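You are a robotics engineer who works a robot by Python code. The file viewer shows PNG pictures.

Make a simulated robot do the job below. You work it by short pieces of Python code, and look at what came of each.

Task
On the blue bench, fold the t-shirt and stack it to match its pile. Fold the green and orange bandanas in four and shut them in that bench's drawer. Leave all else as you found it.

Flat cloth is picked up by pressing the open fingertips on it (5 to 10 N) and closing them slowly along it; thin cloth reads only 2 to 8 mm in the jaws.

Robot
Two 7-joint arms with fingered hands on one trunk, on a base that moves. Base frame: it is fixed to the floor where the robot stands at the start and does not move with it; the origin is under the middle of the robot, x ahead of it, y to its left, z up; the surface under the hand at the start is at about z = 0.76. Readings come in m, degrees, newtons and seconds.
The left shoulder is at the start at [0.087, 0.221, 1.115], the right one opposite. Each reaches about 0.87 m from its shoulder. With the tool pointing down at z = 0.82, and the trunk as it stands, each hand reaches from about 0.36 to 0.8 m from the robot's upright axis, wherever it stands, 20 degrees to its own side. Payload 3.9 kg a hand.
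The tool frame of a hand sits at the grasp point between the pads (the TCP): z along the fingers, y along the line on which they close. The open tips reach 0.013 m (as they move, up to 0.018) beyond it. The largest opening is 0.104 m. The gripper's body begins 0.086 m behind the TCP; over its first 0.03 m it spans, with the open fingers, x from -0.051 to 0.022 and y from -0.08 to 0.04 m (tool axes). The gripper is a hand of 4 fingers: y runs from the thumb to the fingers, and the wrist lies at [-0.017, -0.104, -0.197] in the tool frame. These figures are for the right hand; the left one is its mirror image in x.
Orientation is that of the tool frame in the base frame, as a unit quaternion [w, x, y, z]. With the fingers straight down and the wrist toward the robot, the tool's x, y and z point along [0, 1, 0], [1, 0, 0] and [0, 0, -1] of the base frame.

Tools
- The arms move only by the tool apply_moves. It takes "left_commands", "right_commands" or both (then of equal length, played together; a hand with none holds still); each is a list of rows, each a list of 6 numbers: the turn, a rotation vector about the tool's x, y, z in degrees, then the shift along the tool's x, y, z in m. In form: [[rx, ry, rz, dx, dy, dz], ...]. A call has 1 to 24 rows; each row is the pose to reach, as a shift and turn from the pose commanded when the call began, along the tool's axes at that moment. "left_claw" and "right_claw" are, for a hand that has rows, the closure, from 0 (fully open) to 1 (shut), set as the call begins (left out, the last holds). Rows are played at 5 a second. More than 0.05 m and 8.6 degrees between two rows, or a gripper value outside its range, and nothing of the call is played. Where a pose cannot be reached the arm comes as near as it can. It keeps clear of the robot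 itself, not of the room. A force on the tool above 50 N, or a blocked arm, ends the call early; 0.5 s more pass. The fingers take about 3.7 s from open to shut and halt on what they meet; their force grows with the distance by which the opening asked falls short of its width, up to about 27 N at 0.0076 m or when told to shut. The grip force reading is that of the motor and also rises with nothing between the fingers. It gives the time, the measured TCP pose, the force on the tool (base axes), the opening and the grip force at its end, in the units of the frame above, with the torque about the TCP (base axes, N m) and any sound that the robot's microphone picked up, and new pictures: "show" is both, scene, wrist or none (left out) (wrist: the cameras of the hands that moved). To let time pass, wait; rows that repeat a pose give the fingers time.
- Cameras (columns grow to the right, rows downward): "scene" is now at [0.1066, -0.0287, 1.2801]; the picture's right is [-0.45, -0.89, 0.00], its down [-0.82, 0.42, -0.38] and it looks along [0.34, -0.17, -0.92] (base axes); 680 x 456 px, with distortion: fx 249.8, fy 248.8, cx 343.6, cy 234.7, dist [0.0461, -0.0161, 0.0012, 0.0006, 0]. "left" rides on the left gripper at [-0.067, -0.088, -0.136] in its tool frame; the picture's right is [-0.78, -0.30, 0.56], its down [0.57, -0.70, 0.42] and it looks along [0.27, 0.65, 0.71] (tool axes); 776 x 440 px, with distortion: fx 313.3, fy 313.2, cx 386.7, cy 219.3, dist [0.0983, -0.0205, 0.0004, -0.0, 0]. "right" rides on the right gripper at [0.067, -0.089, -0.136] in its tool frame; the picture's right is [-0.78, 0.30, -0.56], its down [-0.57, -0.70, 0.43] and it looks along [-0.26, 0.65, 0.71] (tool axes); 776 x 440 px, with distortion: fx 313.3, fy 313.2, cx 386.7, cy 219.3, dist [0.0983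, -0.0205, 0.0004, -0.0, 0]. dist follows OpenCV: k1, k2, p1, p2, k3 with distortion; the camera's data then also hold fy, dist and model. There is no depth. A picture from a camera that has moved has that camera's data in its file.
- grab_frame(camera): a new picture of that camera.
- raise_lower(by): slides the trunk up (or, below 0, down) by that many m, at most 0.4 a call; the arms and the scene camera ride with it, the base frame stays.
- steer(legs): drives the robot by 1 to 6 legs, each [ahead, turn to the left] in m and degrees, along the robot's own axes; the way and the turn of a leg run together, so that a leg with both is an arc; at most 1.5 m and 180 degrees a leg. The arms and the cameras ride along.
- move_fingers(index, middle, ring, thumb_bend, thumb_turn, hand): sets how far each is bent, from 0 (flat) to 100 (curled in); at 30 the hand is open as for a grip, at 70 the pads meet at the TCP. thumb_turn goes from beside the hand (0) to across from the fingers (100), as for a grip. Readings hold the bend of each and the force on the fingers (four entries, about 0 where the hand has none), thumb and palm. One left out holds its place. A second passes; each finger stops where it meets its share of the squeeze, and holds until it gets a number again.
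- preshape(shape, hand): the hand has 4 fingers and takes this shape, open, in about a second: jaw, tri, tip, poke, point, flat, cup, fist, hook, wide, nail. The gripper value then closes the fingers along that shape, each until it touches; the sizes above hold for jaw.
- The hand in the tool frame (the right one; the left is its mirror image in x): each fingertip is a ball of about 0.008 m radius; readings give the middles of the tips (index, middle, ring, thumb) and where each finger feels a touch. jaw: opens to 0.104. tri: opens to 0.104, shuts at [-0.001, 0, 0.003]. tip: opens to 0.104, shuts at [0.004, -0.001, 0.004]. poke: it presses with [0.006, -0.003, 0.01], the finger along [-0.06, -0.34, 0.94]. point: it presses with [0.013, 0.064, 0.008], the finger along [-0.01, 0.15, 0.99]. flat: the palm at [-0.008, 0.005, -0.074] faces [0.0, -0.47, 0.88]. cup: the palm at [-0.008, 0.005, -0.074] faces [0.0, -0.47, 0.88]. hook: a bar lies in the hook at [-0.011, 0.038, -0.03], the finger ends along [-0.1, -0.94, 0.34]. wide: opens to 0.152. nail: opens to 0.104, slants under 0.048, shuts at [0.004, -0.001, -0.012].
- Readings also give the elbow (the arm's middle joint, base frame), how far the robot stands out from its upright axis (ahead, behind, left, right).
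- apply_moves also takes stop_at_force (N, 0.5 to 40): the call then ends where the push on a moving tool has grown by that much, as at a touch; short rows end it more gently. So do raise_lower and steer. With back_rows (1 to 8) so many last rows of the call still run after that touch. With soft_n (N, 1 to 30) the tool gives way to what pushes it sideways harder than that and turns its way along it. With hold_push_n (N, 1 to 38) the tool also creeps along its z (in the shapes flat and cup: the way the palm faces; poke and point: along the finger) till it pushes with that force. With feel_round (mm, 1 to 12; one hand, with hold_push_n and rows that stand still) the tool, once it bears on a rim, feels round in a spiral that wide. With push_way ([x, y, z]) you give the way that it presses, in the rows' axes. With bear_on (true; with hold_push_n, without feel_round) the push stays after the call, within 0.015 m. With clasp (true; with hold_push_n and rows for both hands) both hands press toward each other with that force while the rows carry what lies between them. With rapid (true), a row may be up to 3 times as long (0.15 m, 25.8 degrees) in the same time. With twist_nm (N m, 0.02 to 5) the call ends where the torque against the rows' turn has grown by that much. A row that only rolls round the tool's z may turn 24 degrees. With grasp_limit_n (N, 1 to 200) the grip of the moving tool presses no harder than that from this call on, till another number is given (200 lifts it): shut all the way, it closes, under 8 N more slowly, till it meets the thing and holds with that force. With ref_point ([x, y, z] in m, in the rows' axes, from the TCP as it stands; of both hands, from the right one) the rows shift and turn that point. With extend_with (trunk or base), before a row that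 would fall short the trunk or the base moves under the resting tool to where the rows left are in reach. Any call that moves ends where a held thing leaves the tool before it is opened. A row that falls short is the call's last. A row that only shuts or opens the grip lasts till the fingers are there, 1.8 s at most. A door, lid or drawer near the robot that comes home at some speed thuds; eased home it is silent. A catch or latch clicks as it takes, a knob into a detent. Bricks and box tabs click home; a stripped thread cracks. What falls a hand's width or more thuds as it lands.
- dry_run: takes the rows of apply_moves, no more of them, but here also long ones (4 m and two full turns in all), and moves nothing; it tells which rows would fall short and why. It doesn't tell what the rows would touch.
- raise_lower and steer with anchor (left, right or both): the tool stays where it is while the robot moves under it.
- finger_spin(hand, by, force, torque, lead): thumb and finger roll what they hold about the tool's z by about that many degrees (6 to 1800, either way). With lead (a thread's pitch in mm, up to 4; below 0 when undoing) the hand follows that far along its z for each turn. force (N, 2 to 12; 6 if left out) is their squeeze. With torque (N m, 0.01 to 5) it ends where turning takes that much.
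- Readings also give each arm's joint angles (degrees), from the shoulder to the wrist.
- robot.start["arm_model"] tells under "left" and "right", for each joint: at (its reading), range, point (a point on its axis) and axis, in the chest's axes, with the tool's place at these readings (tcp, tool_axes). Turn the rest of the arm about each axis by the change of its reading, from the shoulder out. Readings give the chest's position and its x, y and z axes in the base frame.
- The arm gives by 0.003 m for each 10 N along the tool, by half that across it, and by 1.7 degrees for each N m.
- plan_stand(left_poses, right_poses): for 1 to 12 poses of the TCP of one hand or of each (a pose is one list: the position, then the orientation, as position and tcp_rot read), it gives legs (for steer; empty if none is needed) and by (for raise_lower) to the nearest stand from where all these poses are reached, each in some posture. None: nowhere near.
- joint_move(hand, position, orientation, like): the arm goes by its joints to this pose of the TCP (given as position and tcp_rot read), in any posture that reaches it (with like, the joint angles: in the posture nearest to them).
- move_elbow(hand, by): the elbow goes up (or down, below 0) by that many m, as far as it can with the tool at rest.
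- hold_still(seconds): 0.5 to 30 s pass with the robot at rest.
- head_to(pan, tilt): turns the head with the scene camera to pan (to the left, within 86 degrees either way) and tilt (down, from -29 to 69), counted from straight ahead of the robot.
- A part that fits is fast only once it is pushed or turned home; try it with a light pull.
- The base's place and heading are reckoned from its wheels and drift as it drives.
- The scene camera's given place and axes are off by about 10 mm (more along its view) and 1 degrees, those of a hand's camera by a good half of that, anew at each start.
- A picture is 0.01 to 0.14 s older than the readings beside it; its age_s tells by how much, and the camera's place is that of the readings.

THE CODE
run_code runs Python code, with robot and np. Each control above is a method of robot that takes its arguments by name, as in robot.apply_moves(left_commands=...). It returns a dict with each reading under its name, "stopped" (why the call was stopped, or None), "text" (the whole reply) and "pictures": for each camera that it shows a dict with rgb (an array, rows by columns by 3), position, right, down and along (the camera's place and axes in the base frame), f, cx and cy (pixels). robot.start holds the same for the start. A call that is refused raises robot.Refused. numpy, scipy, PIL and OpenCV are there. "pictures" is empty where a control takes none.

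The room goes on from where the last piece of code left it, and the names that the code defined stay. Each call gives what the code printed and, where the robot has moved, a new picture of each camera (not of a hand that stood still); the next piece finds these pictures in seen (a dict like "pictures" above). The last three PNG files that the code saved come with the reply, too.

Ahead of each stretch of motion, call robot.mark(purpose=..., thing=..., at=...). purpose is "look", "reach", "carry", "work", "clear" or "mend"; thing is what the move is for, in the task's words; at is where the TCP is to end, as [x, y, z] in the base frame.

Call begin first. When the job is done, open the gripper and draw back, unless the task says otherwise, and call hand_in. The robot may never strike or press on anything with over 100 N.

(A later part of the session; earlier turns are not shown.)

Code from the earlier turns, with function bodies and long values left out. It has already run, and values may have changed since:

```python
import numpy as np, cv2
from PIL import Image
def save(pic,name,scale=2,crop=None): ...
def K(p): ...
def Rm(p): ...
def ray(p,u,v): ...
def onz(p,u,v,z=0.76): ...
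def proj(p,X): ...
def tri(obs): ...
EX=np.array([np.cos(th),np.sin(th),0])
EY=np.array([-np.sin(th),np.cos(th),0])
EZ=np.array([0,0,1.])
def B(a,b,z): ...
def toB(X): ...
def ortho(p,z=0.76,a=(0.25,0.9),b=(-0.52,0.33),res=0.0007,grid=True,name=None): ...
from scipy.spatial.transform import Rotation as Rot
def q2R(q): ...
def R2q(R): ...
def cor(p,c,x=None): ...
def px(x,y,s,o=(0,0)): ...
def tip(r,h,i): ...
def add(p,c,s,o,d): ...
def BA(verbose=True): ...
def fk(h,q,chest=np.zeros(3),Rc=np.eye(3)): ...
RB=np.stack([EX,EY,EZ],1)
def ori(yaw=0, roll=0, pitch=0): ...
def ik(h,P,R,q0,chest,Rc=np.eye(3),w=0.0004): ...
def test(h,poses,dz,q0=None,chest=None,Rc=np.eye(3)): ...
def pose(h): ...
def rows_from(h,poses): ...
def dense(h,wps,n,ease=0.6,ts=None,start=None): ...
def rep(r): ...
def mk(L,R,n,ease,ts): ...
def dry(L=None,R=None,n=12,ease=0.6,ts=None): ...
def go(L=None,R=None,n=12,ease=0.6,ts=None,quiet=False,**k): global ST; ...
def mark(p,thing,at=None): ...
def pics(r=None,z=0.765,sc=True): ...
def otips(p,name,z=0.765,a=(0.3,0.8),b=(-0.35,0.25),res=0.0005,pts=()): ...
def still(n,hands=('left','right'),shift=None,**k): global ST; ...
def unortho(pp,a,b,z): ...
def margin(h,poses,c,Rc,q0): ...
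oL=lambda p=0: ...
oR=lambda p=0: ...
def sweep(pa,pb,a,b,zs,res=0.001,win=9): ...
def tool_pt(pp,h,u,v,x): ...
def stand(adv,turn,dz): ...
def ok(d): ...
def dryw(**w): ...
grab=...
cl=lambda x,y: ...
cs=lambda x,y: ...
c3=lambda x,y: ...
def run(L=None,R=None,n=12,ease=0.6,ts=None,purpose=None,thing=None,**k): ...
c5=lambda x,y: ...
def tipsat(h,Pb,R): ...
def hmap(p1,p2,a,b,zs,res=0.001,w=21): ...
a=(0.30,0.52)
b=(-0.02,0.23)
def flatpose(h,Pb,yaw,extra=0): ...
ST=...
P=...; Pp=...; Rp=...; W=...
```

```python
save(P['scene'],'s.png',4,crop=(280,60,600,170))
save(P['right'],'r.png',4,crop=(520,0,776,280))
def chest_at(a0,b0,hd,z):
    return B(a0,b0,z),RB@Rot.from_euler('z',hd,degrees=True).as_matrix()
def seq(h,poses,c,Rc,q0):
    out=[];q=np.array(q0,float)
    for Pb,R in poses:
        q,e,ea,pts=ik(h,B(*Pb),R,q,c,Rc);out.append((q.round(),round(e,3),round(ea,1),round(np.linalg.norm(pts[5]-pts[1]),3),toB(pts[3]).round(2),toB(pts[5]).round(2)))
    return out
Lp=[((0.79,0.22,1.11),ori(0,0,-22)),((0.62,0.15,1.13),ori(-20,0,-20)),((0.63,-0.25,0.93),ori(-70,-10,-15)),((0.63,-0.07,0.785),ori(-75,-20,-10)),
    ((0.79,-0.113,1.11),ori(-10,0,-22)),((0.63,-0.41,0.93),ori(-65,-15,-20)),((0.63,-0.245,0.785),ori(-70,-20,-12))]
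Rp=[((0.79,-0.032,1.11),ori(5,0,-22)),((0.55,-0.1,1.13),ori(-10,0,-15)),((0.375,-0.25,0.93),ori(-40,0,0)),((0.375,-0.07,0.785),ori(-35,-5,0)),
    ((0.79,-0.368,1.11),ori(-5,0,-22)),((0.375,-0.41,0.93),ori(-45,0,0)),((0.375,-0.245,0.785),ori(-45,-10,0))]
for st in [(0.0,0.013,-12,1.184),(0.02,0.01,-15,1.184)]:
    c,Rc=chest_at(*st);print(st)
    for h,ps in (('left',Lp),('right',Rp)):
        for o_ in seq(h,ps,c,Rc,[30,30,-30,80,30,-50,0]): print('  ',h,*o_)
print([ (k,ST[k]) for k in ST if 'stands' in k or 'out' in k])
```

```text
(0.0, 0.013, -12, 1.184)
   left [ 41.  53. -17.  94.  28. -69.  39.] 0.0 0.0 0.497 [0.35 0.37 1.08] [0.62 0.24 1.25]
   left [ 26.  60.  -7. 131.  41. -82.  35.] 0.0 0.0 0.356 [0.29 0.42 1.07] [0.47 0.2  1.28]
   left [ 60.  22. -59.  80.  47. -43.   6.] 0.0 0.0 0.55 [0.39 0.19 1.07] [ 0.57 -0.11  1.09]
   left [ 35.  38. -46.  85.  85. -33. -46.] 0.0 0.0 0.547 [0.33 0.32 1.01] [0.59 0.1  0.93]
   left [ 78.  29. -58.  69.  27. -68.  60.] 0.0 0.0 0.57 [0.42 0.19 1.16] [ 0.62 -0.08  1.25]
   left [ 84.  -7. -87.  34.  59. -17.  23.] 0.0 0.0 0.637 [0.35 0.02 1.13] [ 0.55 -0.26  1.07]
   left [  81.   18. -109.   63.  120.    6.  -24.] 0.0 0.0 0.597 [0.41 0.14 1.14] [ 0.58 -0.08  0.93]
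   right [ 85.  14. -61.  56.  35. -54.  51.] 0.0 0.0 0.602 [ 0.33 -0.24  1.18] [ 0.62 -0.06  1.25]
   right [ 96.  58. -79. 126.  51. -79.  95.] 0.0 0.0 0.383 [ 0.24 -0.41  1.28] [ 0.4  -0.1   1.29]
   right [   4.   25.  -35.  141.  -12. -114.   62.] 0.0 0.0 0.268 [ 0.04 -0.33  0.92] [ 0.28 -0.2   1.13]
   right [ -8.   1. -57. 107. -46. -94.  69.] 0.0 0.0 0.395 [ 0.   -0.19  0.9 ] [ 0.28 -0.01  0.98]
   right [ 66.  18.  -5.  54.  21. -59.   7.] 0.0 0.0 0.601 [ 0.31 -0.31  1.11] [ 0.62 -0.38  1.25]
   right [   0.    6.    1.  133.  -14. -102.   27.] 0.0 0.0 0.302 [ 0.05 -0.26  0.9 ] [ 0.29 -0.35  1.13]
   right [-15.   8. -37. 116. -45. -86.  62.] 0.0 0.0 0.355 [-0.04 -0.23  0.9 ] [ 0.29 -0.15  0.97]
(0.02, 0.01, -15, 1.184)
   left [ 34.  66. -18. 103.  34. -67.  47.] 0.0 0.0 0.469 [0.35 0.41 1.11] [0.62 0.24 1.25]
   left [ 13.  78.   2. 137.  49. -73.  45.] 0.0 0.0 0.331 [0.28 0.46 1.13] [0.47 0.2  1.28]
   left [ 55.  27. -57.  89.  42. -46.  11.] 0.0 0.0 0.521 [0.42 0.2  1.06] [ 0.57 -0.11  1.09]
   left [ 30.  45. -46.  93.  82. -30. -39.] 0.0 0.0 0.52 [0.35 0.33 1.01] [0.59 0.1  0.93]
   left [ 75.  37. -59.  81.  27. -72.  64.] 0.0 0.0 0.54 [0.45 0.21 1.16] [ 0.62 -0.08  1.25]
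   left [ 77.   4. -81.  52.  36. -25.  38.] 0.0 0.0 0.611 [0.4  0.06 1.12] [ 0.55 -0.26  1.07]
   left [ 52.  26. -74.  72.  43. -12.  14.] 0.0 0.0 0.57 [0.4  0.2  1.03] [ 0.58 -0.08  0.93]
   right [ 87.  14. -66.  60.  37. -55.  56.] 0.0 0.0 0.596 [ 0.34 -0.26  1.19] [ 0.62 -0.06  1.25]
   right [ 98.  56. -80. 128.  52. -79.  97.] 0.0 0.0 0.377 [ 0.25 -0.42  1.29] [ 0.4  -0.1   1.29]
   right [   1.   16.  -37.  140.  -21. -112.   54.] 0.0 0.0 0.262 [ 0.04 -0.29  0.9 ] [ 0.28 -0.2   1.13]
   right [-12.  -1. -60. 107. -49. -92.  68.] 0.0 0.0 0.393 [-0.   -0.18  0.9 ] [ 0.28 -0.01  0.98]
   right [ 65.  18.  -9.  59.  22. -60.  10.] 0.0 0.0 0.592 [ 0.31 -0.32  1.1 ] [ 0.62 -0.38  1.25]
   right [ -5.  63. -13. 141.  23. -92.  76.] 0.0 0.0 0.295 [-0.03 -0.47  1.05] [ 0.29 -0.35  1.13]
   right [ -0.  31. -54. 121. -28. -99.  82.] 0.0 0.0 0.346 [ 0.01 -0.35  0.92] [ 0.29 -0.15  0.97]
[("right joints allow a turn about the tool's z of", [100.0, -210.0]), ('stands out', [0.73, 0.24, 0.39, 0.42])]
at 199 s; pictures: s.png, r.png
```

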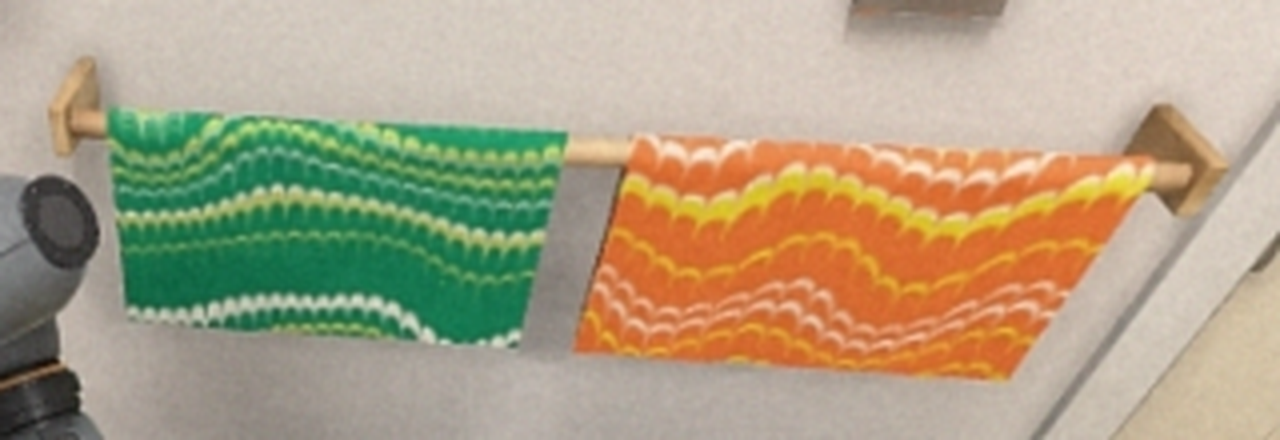

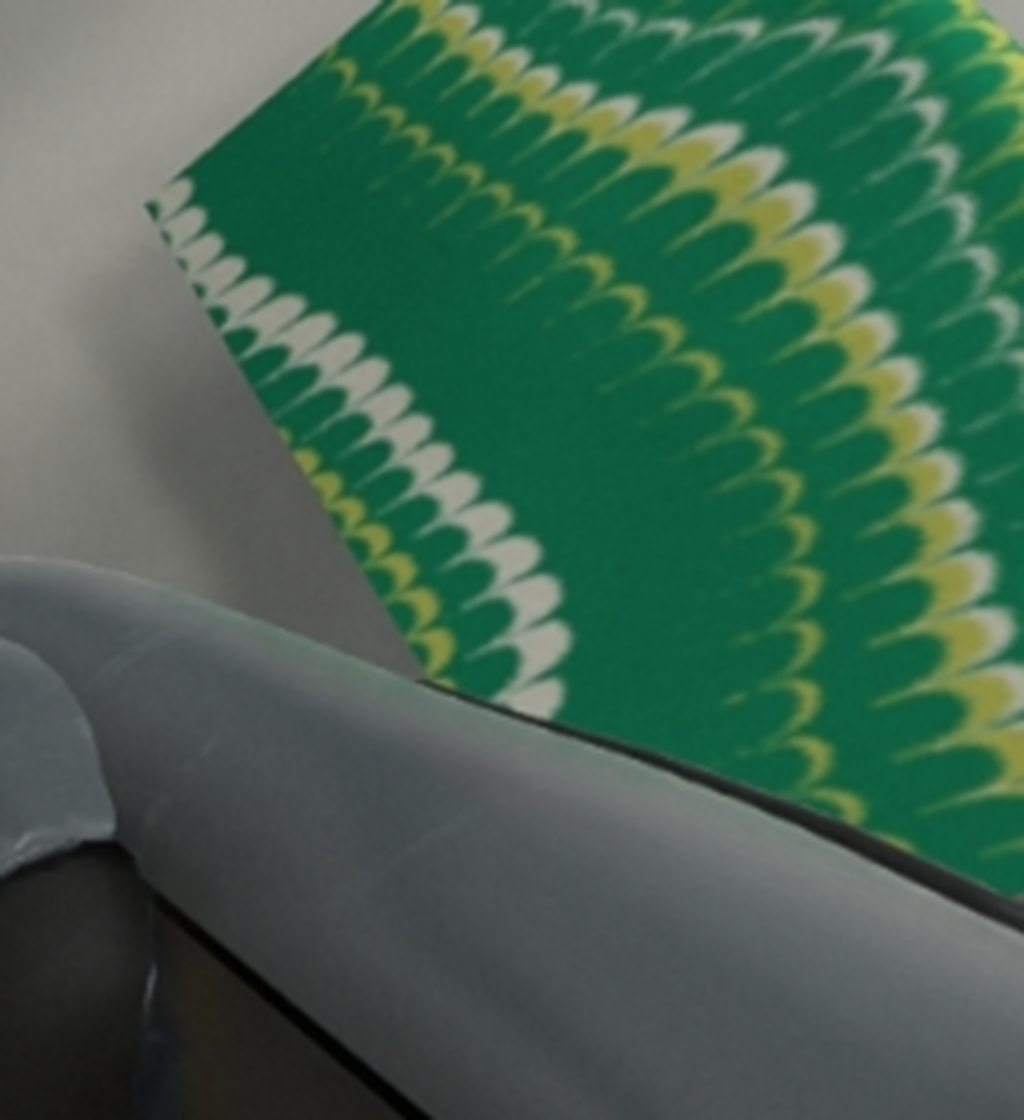

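```python
Lp=[((0.79,0.22,1.11),ori(0,0,-20)),((0.64,-0.25,0.93),ori(-70,-10,-15)),((0.64,-0.07,0.785),ori(-75,-20,-10)),
    ((0.79,-0.113,1.11),ori(-10,0,-20)),((0.64,-0.41,0.93),ori(-65,-20,-20)),((0.64,-0.245,0.785),ori(-70,-20,-15))]
Rp=[((0.79,-0.032,1.11),ori(5,0,-20)),((0.385,-0.25,0.93),ori(-45,0,5)),((0.385,-0.07,0.785),ori(-40,-5,0)),
    ((0.79,-0.368,1.11),ori(-5,0,-20)),((0.385,-0.41,0.93),ori(-45,0,5)),((0.385,-0.245,0.785),ori(-45,-10,0))]
for st in [(0.01,0.012,-15,1.184),(0.01,0.012,-15,1.24)]:
    c,Rc=chest_at(*st);print(st)
    for h,ps in (('left',Lp),('right',Rp)):
        for o_ in seq(h,ps,c,Rc,[30,30,-30,80,30,-50,0]): print('  ',h,*o_)
def PQ(Pb,R): return [float(x) for x in list(B(*Pb))+list(R2q(R))]
r=robot.plan_stand(left_poses=[PQ(*p) for p in Lp],right_poses=[PQ(*p) for p in Rp]);print(r['text'])
```

```text
(0.01, 0.012, -15, 1.184)
   left [ 36.  56. -12.  98.  30. -73.  38.] 0.0 0.0 0.484 [0.36 0.37 1.08] [0.62 0.24 1.26]
   left [ 57.  26. -57.  84.  45. -45.   7.] 0.0 0.0 0.538 [0.41 0.2  1.06] [ 0.58 -0.11  1.09]
   left [ 33.  43. -46.  88.  86. -31. -44.] 0.0 0.0 0.537 [0.35 0.32 1.01] [0.6  0.1  0.93]
   left [ 77.  36. -61.  76.  31. -71.  63.] 0.0 0.0 0.554 [0.44 0.21 1.17] [ 0.63 -0.08  1.26]
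   left [ 76.   3. -80.  46.  39. -16.  34.] 0.0 0.0 0.621 [0.39 0.05 1.11] [ 0.56 -0.25  1.06]
   left [ 54.  25. -77.  67.  41.  -8.  16.] 0.0 0.0 0.582 [0.4  0.2  1.04] [ 0.58 -0.08  0.92]
   right [ 89.  10. -64.  53.  40. -54.  50.] 0.0 0.0 0.61 [ 0.33 -0.24  1.19] [ 0.63 -0.06  1.26]
   right [  41.   62.  -60.  144.   34. -110.  108.] 0.0 0.0 0.291 [ 0.13 -0.48  1.09] [ 0.32 -0.19  1.13]
   right [  65.   24. -104.  119.   31. -106.  140.] 0.0 0.0 0.405 [ 0.28 -0.33  1.08] [0.29 0.   0.98]
   right [ 80.  42. -61.  58.  59. -44.  32.] 0.0 0.0 0.606 [ 0.28 -0.39  1.2 ] [ 0.62 -0.38  1.26]
   right [ 31.  94. -50. 140.  44. -77.  96.] 0.0 0.0 0.317 [ 0.02 -0.51  1.21] [ 0.32 -0.35  1.13]
   right [  15.   41.  -65.  121.  -13. -103.   95.] 0.0 0.0 0.357 [ 0.06 -0.4   0.96] [ 0.3  -0.15  0.97]
(0.01, 0.012, -15, 1.24)
   left [ 30.  53. -13.  98.  26. -67.  40.] 0.0 0.0 0.481 [0.34 0.38 1.11] [0.62 0.24 1.26]
   left [ 54.  23. -59.  79.  42. -39.   6.] 0.0 0.0 0.551 [0.4  0.19 1.1 ] [ 0.58 -0.11  1.09]
   left [ 31.  36. -44.  78.  90. -31. -57.] 0.0 0.0 0.566 [0.34 0.3  1.05] [0.6  0.1  0.93]
   left [ 70.  34. -59.  76.  24. -68.  64.] 0.0 0.0 0.552 [0.44 0.21 1.19] [ 0.63 -0.08  1.26]
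   left [ 73.  -6. -82.  32.  42.  -9.  29.] 0.0 0.0 0.636 [0.36 0.03 1.14] [ 0.56 -0.25  1.06]
   left [ 54.  17. -84.  52.  33.   3.  26.] 0.0 0.0 0.609 [0.38 0.16 1.08] [ 0.58 -0.08  0.92]
   right [ 85.  10. -69.  54.  37. -50.  56.] 0.0 0.0 0.608 [ 0.33 -0.24  1.22] [ 0.63 -0.06  1.26]
   right [ 53.  66. -81. 141.  32. -98. 118.] 0.0 0.0 0.305 [ 0.14 -0.49  1.19] [ 0.32 -0.19  1.13]
   right [  52.   22. -102.  108.   18. -104.  134.] 0.0 0.0 0.437 [ 0.24 -0.33  1.07] [0.29 0.   0.98]
   right [ 74.  40. -61.  59.  54. -40.  34.] 0.0 0.0 0.604 [ 0.27 -0.39  1.22] [ 0.62 -0.38  1.26]
   right [ 27.  88. -55. 135.  33. -75.  98.] 0.0 0.0 0.332 [ 0.02 -0.51  1.23] [ 0.32 -0.35  1.13]
   right [ 11.  37. -65. 112. -18. -95.  96.] 0.0 0.0 0.395 [ 0.05 -0.38  1.  ] [ 0.3  -0.15  0.97]
legs: [[0.0, -18.4], [0.2372, 0.0], [0.0, -11.6]]
by: 0.2
at 199 s; pictures: scene
```

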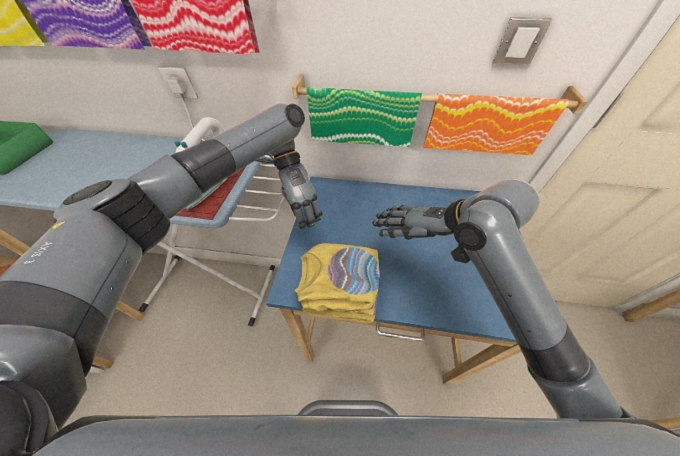

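```python
import time
def ps(L=None,R=None):
    kw={}
    if L: kw['left_poses']=[PQ(*p) for p in L]
    if R: kw['right_poses']=[PQ(*p) for p in R]
    return robot.plan_stand(**kw)['text'].replace('\n',' ')
for i in range(6): print('L',i,ps(L=[Lp[i]]),' | R',ps(R=[Rp[i]]))
print('rail',ps(L=[Lp[0],Lp[3]],R=[Rp[0],Rp[3]]))
print('lay',ps(L=[Lp[i] for i in (1,2,4,5)],R=[Rp[i] for i in (1,2,4,5)]))
```

```text
L 0 legs: [[0.0, -45.0], [0.1061, 0.0], [0.0, 45.0]] by: 0.0  | R legs: [[0.075, 0.0]] by: 0.0
L 1 legs: [[0.0, -63.4], [0.1677, 0.0], [0.0, 63.4]] by: 0.0  | R legs: [] by: 0.0
L 2 legs: [[0.0, -26.6], [0.1677, 0.0], [0.0, 26.6]] by: 0.0  | R legs: [] by: 0.0
L 3 legs: [[0.0, -26.6], [0.1677, 0.0], [0.0, 26.6]] by: 0.0  | R legs: [[0.075, 0.0]] by: 0.0
L 4 legs: [[0.0, -63.4], [0.1677, 0.0], [0.0, 48.4]] by: 0.0  | R legs: [] by: 0.0
L 5 legs: [[0.0, -45.0], [0.2121, 0.0], [0.0, 45.0]] by: 0.0  | R legs: [] by: 0.0
rail legs: [[0.0, -26.6], [0.1677, 0.0], [0.0, 26.6]] by: 0.0
lay legs: [[0.0, -63.4], [0.1677, 0.0], [0.0, 48.4]] by: -0.1
at 199 s; pictures: scene
```

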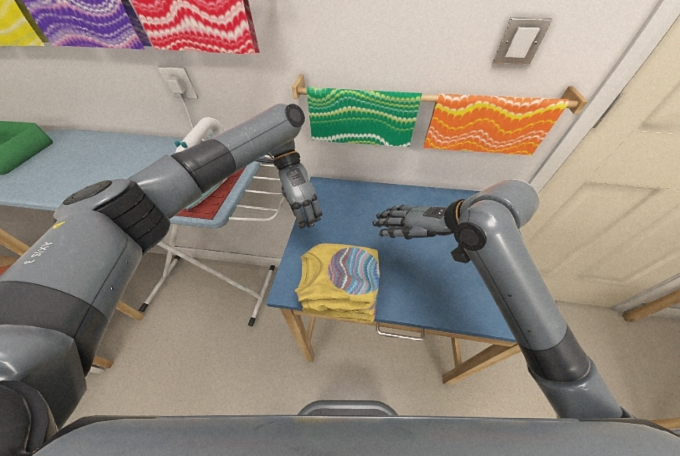

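```python
def xf(st):
    # map poses meant for stand st=(a,b,heading,chest z) into the present stand
    c1,R1=chest_at(*st);c0=np.array(ST['chest position']);R0=stand(0,0,0)[1]
    M=R0@R1.T
    return lambda Pb,R:(c0+M@(B(*Pb)-c1),M@R)
def drys(st,L,R):
    f=xf(st)
    d=robot.dry_run(left_commands=rows_from('left',[f(*p) for p in L]),right_commands=rows_from('right',[f(*p) for p in R]))
    print(st,[l for l in d['text'].split('\n') if 'fingertips' not in l]);return d
Lg=[((0.62,0.16,1.05),ori(-80,0,-10)),((0.70,0.21,1.16),ori(-10,0,-20)),((0.79,0.22,1.11),ori(0,0,-20)),((0.68,0.18,1.17),ori(-10,0,-25)),((0.66,-0.02,1.06),ori(-45,-5,-20)),((0.64,-0.25,0.93),ori(-70,-10,-15)),((0.64,-0.07,0.785),ori(-75,-20,-10)),
    ((0.66,-0.08,1.0),ori(-40,0,-20)),((0.70,-0.11,1.16),ori(-10,0,-20)),((0.79,-0.113,1.11),ori(-10,0,-20)),((0.68,-0.15,1.17),ori(-20,0,-25)),((0.66,-0.28,1.06),ori(-45,-10,-20)),((0.64,-0.41,0.93),ori(-65,-20,-20)),((0.64,-0.245,0.785),ori(-70,-20,-15))]
Rg=[((0.55,-0.15,1.05),ori(20,0,-10)),((0.70,-0.04,1.16),ori(5,0,-20)),((0.79,-0.032,1.11),ori(5,0,-20)),((0.66,-0.07,1.17),ori(-5,0,-25)),((0.50,-0.21,1.06),ori(-25,0,-10)),((0.385,-0.25,0.93),ori(-45,0,5)),((0.385,-0.07,0.785),ori(-40,-5,0)),
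    ((0.52,-0.25,1.0),ori(-15,0,-10)),((0.70,-0.36,1.16),ori(-5,0,-20)),((0.79,-0.368,1.11),ori(-5,0,-20)),((0.66,-0.38,1.17),ori(-10,0,-25)),((0.48,-0.42,1.06),ori(-30,0,-10)),((0.385,-0.41,0.93),ori(-45,0,5)),((0.385,-0.245,0.785),ori(-45,-10,0))]
for st in [(0.01,0.012,-15,1.184),(0.01,0.012,-15,1.23),(0.03,0.012,-15,1.23)]:
    try: drys(st,Lg,Rg)
    except robot.Refused as e: print(e)
```

```text
(0.01, 0.012, -15, 1.184) ['every row is in reach']
(0.01, 0.012, -15, 1.23) ['every row is in reach']
(0.03, 0.012, -15, 1.23) ['every row is in reach']
at 199 s; pictures: scene
```

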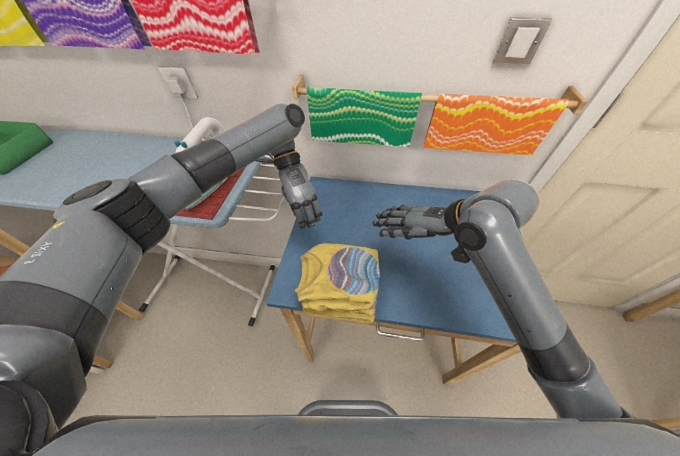

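```python
d=drys((-0.002,0.013,-15,1.184),Lg,Rg)
if ok(d):
    mark('reach','green bandana',B(0.79,0.094,1.11))
    ST=robot.steer(legs=[[0.022,-23.0]]);rep(ST)
    ST=robot.preshape(shape='jaw',hand='right')
    x,y,h=ST['robot x, y, heading'];print(toB([x,y,0]).round(3),h+11.8)
    P=grab('scene');save(P['scene'],'s.png',2)
```

```text
(-0.002, 0.013, -15, 1.184) ['every row is in reach']
stopped: None t 200.9
  left P [ 0.5856 -0.0123  0.8852] z [ 0. -0. -1.] y [-0.96 -0.29 -0.  ] F [0.1 0.  0.1] gap 0.0277 grip 0.1 ff [0.0, 0.0, 0.0, 0.0, 0.1, 0.0] 
      q [66.0, 37.0, -57.1, 65.6, 108.1, -102.3, -106.5] elb [0.42 0.23 1.12]
  right P [ 0.3994 -0.2449  0.9086] z [ 0.01  0.01 -1.  ] y [0.85 0.52 0.01] F [0.3 0.2 0.3] gap 0.0 grip 0.1 ff [0.0, 0.0, 0.0, 0.0, 0.1, 0.1] 
      q [3.2, 27.1, -14.5, 135.9, 39.7, -89.0, -7.2] elb [ 0.02 -0.35  0.93]
  base [-0.0012, 0.0159, -27.3] chest [-0.0003, 0.0123, 1.1844]
[-0.004  0.015  0.   ] -15.5
at 202 s; pictures: scene, right, left, s.png
```

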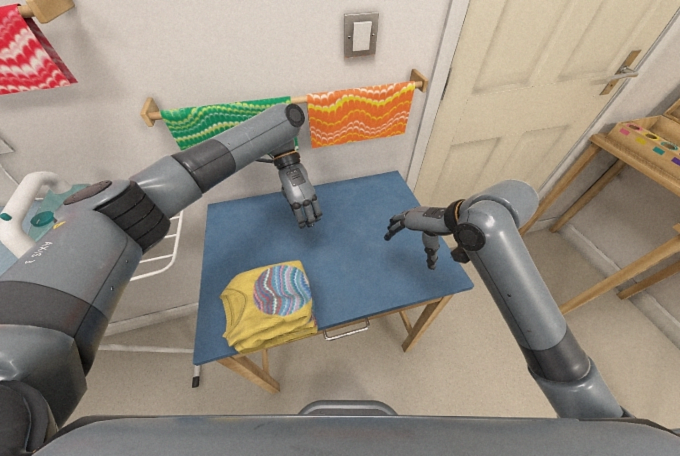

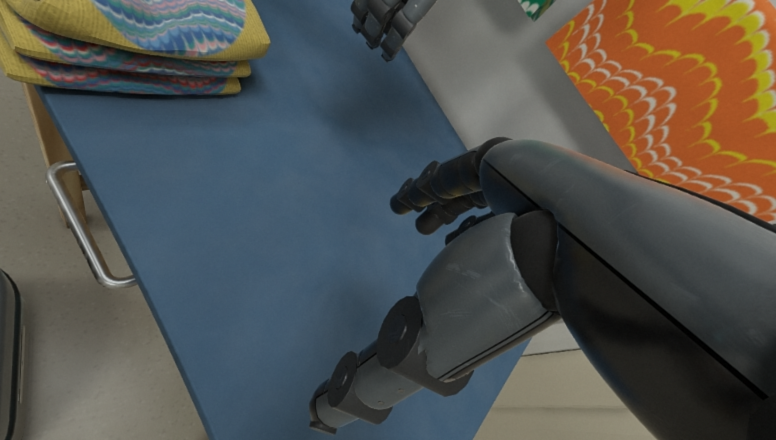

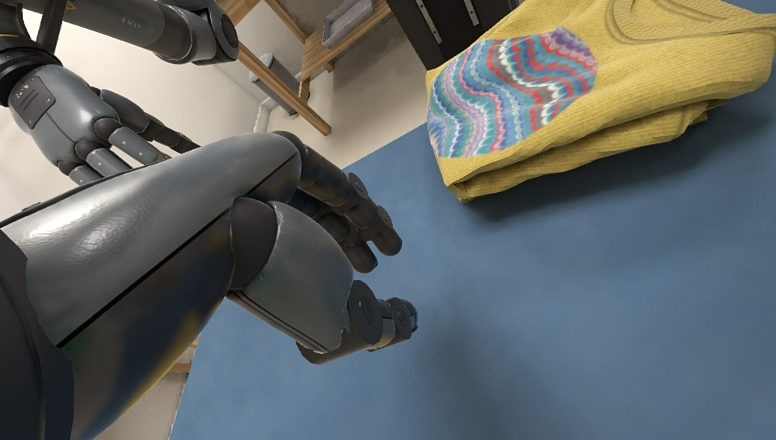

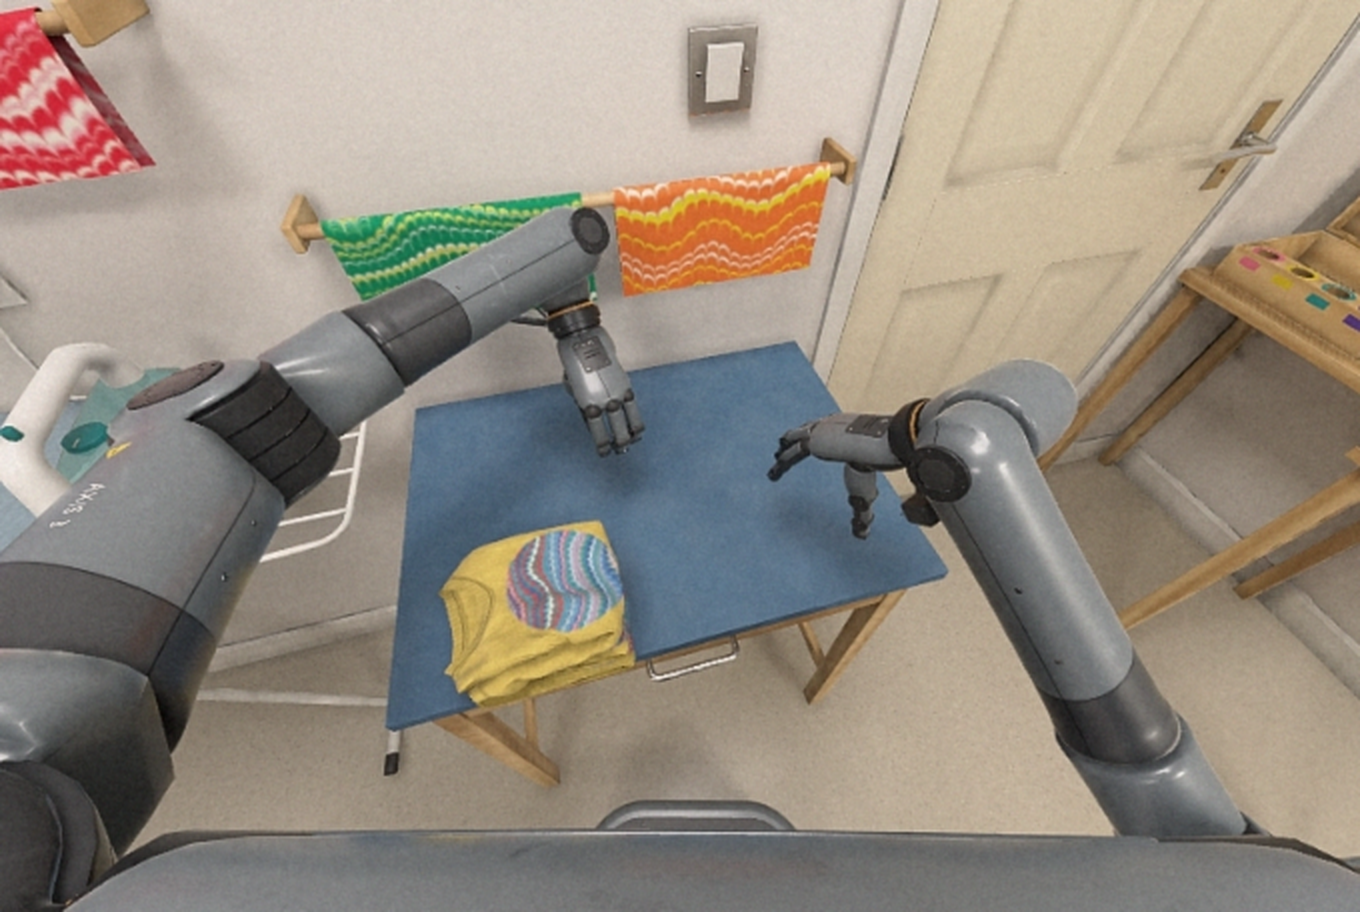

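```python
ortho(P['scene'],z=0.7615,name='o.png')
L=[(B(0.60,0.11,1.01),ori(-85,0,-8)),(B(0.725,0.212,1.155),ori(-6,0,-20))]
R=[(B(0.56,-0.14,1.05),ori(18,0,-10)),(B(0.725,-0.028,1.155),ori(5,0,-20))]
if run(L=L,R=R,n=24,ease=0.25,purpose='reach',thing='green bandana',left_claw=0.62,right_claw=0.62,show='both'):
    P=pics();save(P['left'],'l.png',2);save(P['right'],'r.png',2)
```

```text
stopped: None t 207.8
  left P [0.7243 0.2123 1.1551] z [ 0.34 -0.   -0.94] y [ 0.93 -0.1   0.34] F [0.1 0.8 0.9] gap 0.0389 grip 0.1 ff [0.1, 0.0, 0.0, 0.1, 0.0, 0.1] 
      q [48.3, 94.3, -38.9, 113.4, 54.7, -55.9, 56.4] elb [0.29 0.45 1.24]
  right P [ 0.725  -0.027   1.1553] z [ 0.34  0.   -0.94] y [0.94 0.09 0.34] F [ 0.4 -0.1  0.5] gap 0.0395 grip 0.0 ff [0.0, 0.0, 0.0, 0.0, 0.0, 0.0] 
      q [82.1, 11.8, -50.0, 70.0, 30.1, -69.5, 47.9] elb [ 0.31 -0.26  1.17]
  extra {"left joints allow a turn about the tool's z of": [200.0, -130.0], "right joints allow a turn about the tool's z of": [50.0, -70.0]}
  base [-0.0012, 0.0159, -27.3] chest [-0.0002, 0.0131, 1.1838]
at 208 s; pictures: scene, right, left, o.png, l.png, r.png
```

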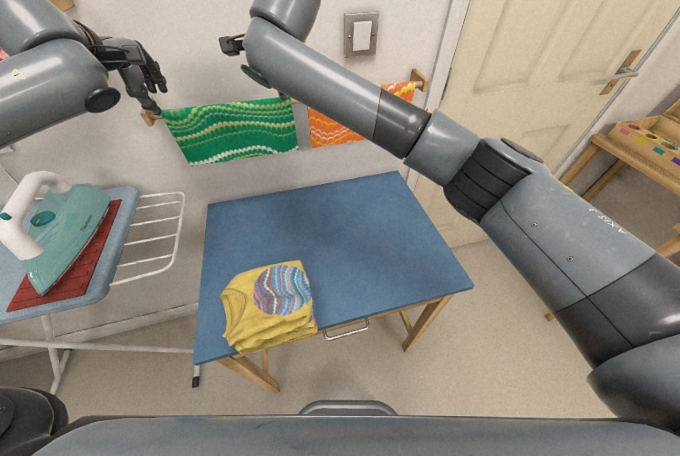

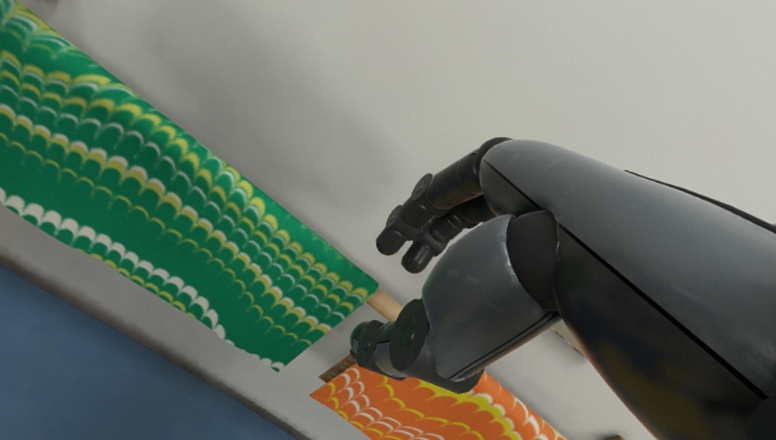

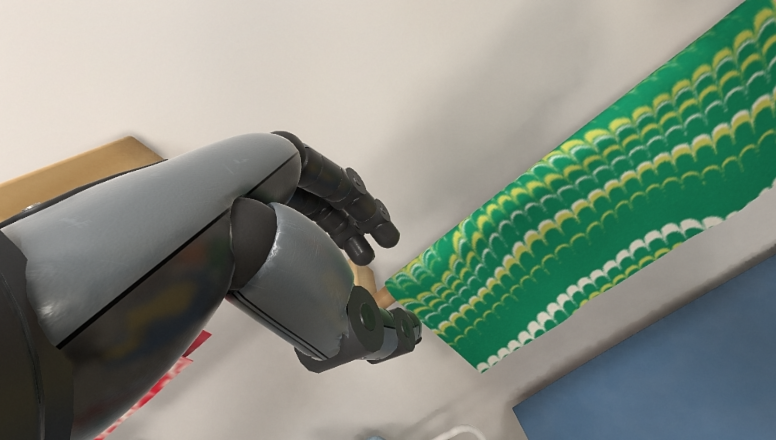

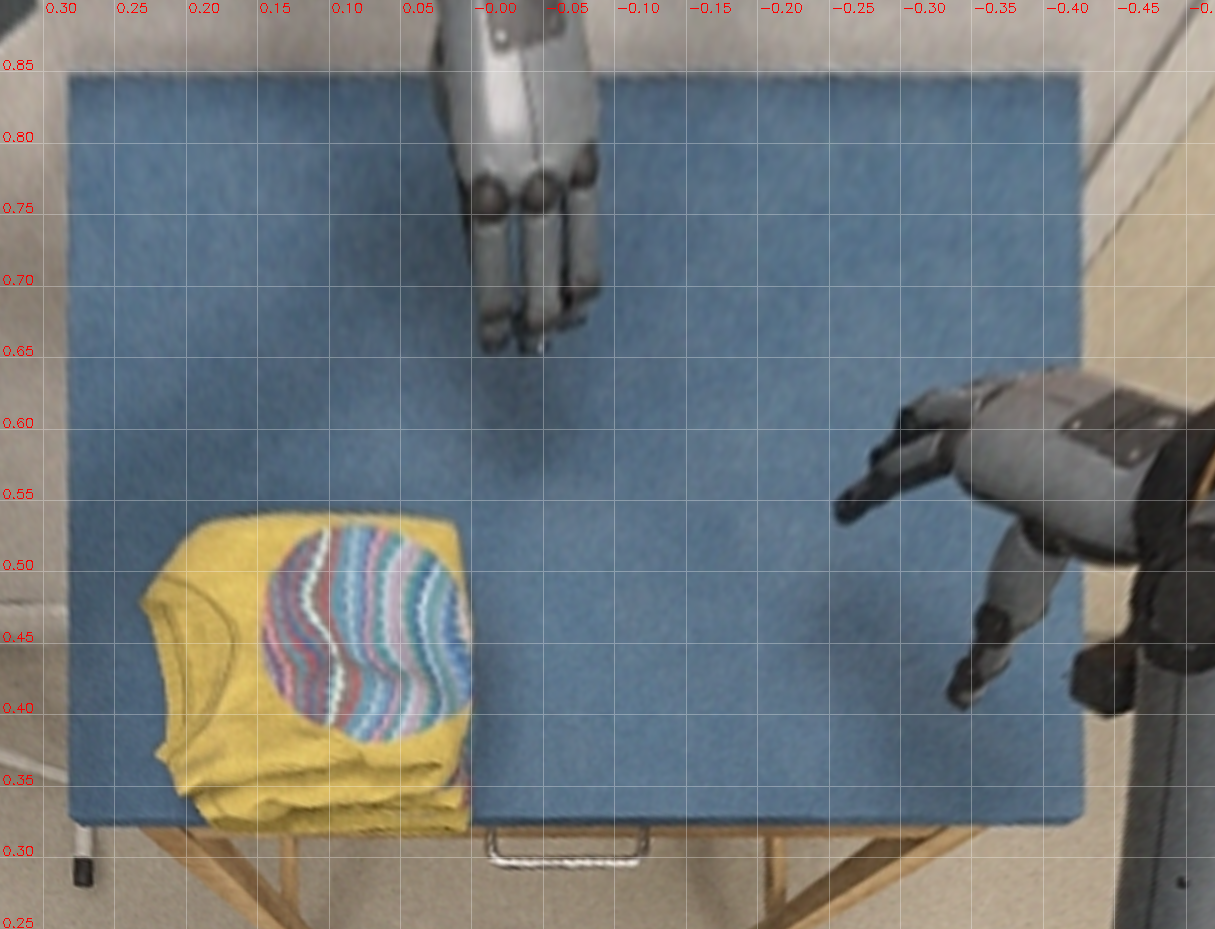

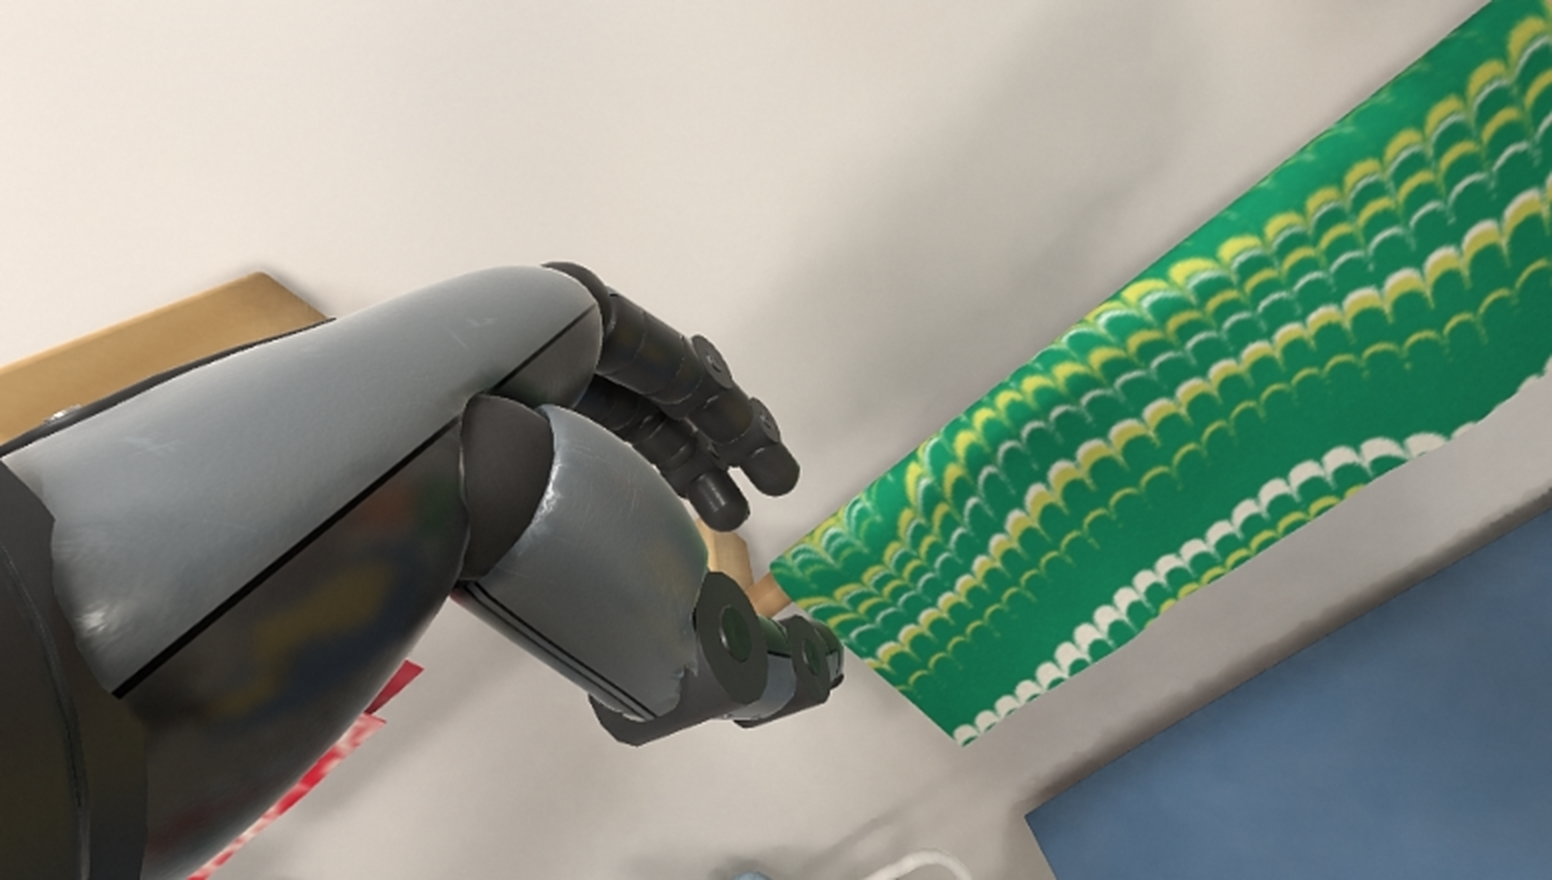

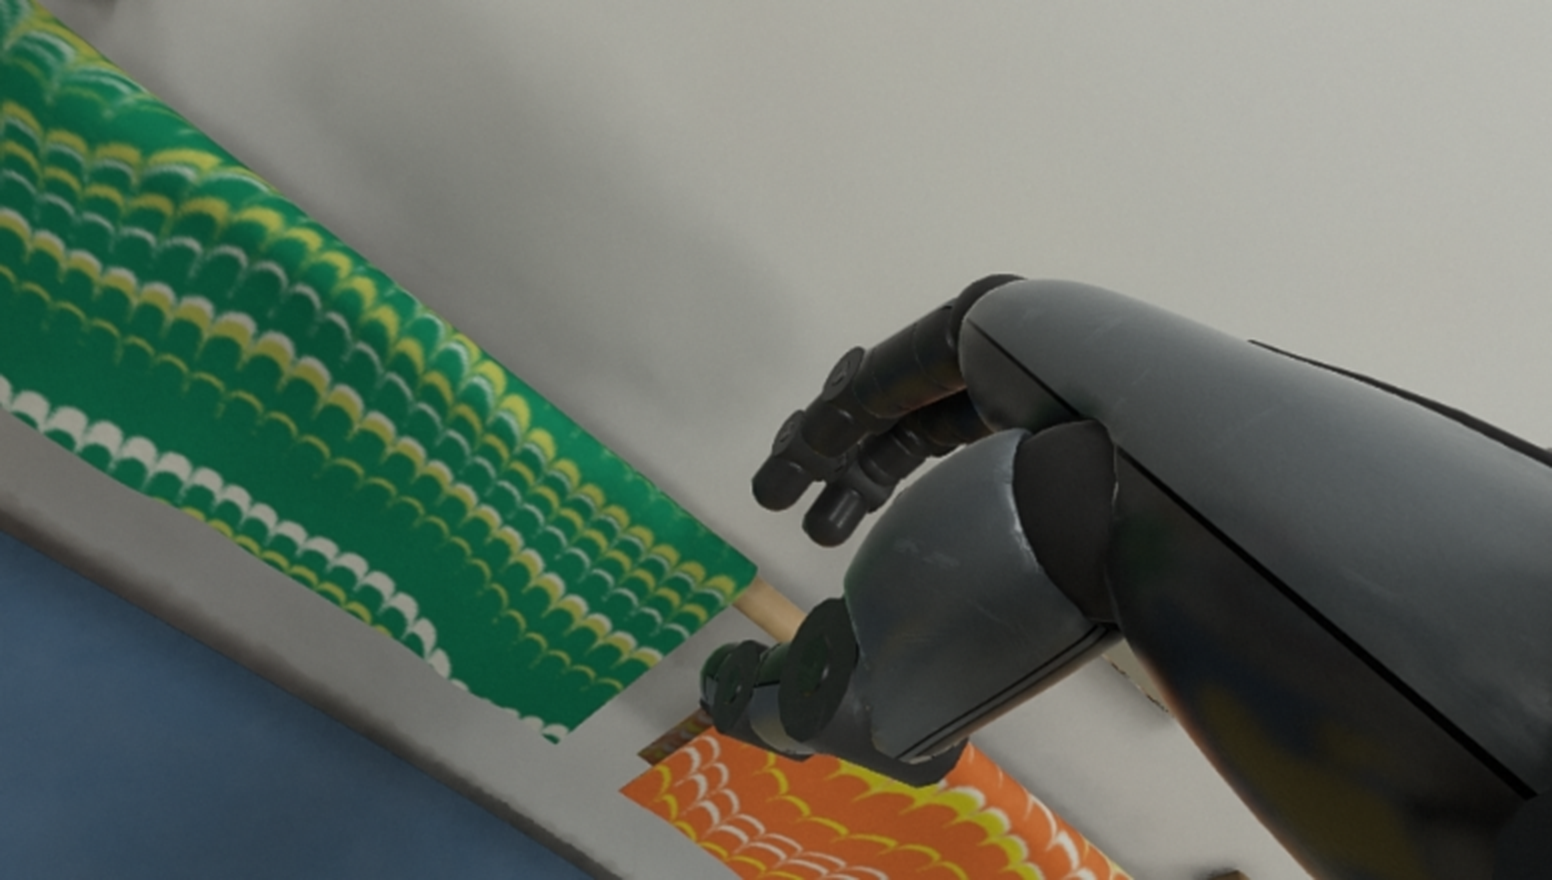

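```python
def vortho(p,a0,b=(-0.45,0.3),z=(0.92,1.14),res=0.0005):
    Z=np.arange(z[1],z[0],-res);Bb=np.arange(b[1],b[0],-res);ZZ,BB=np.meshgrid(Z,Bb,indexing='ij')
    X=a0*EX+BB[...,None]*EY+ZZ[...,None]*EZ
    uv=proj(p,X.reshape(-1,3)).reshape(*ZZ.shape,2).astype(np.float32)
    return cv2.remap(p['rgb'],uv[...,0],uv[...,1],cv2.INTER_CUBIC)
def ncc(A,C):
    A=A.astype(float)-A.mean((0,1));C=C.astype(float)-C.mean((0,1));return (A*C).sum()/np.sqrt((A*A).sum()*(C*C).sum())
for zz in [(1.05,1.085),(1.01,1.05),(0.965,1.0)]:
    best=[]
    for a0 in np.arange(0.765,0.805,0.001):
        A=vortho(P['left'],a0,(0.06,0.13),zz);C=vortho(P['right'],a0,(0.06,0.13),(zz[0]-.008,zz[1]+.008))
        m=cv2.matchTemplate(C,A,cv2.TM_CCOEFF_NORMED);i=np.unravel_index(m.argmax(),m.shape)
        best.append((round(float(m.max()),3),round(a0,3),(i[0]-16)*0.0005))
    print(zz,sorted(best)[-2:])
def ona(p,u,v,a0):
    d=toB(ray(p,u,v));o=toB(p['position']);return o+d*(a0-o[0])/d[0]
def onb(p,u,v,b0):
    d=toB(ray(p,u,v));o=toB(p['position']);return o+d*(b0-o[1])/d[1]
print('cams',toB(P['left']['position']).round(3),toB(P['right']['position']).round(3))
print('green BL',toB(tri([(P['left'],*px(963,746,2)),(P['scene'],190,165)])[0]).round(3),'BR',toB(tri([(P['right'],*px(557,744,2)),(P['scene'],298,149.5)])[0]).round(3))
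save(P['right'],'r.png',8,crop=(270,260,420,420));save(P['left'],'l.png',8,crop=(340,240,500,385))
Image.fromarray(np.vstack([vortho(P[c],0.781,res=0.0006) for c in ('left','right','scene')])).save('v.png')
```

```text
(1.05, 1.085) [(0.965, np.float64(0.766), np.float64(0.001)), (0.983, np.float64(0.767), np.float64(0.001))]
(1.01, 1.05) [(0.939, np.float64(0.767), np.float64(0.001)), (0.952, np.float64(0.766), np.float64(0.001))]
(0.965, 1.0) [(0.967, np.float64(0.768), np.float64(0.0015)), (0.985, np.float64(0.767), np.float64(0.001))]
cams [0.582 0.155 1.254] [0.592 0.034 1.252]
green BL [0.773 0.24  0.966] BR [ 0.777 -0.048  0.96 ]
at 208 s; pictures: r.png, l.png, v.png
```

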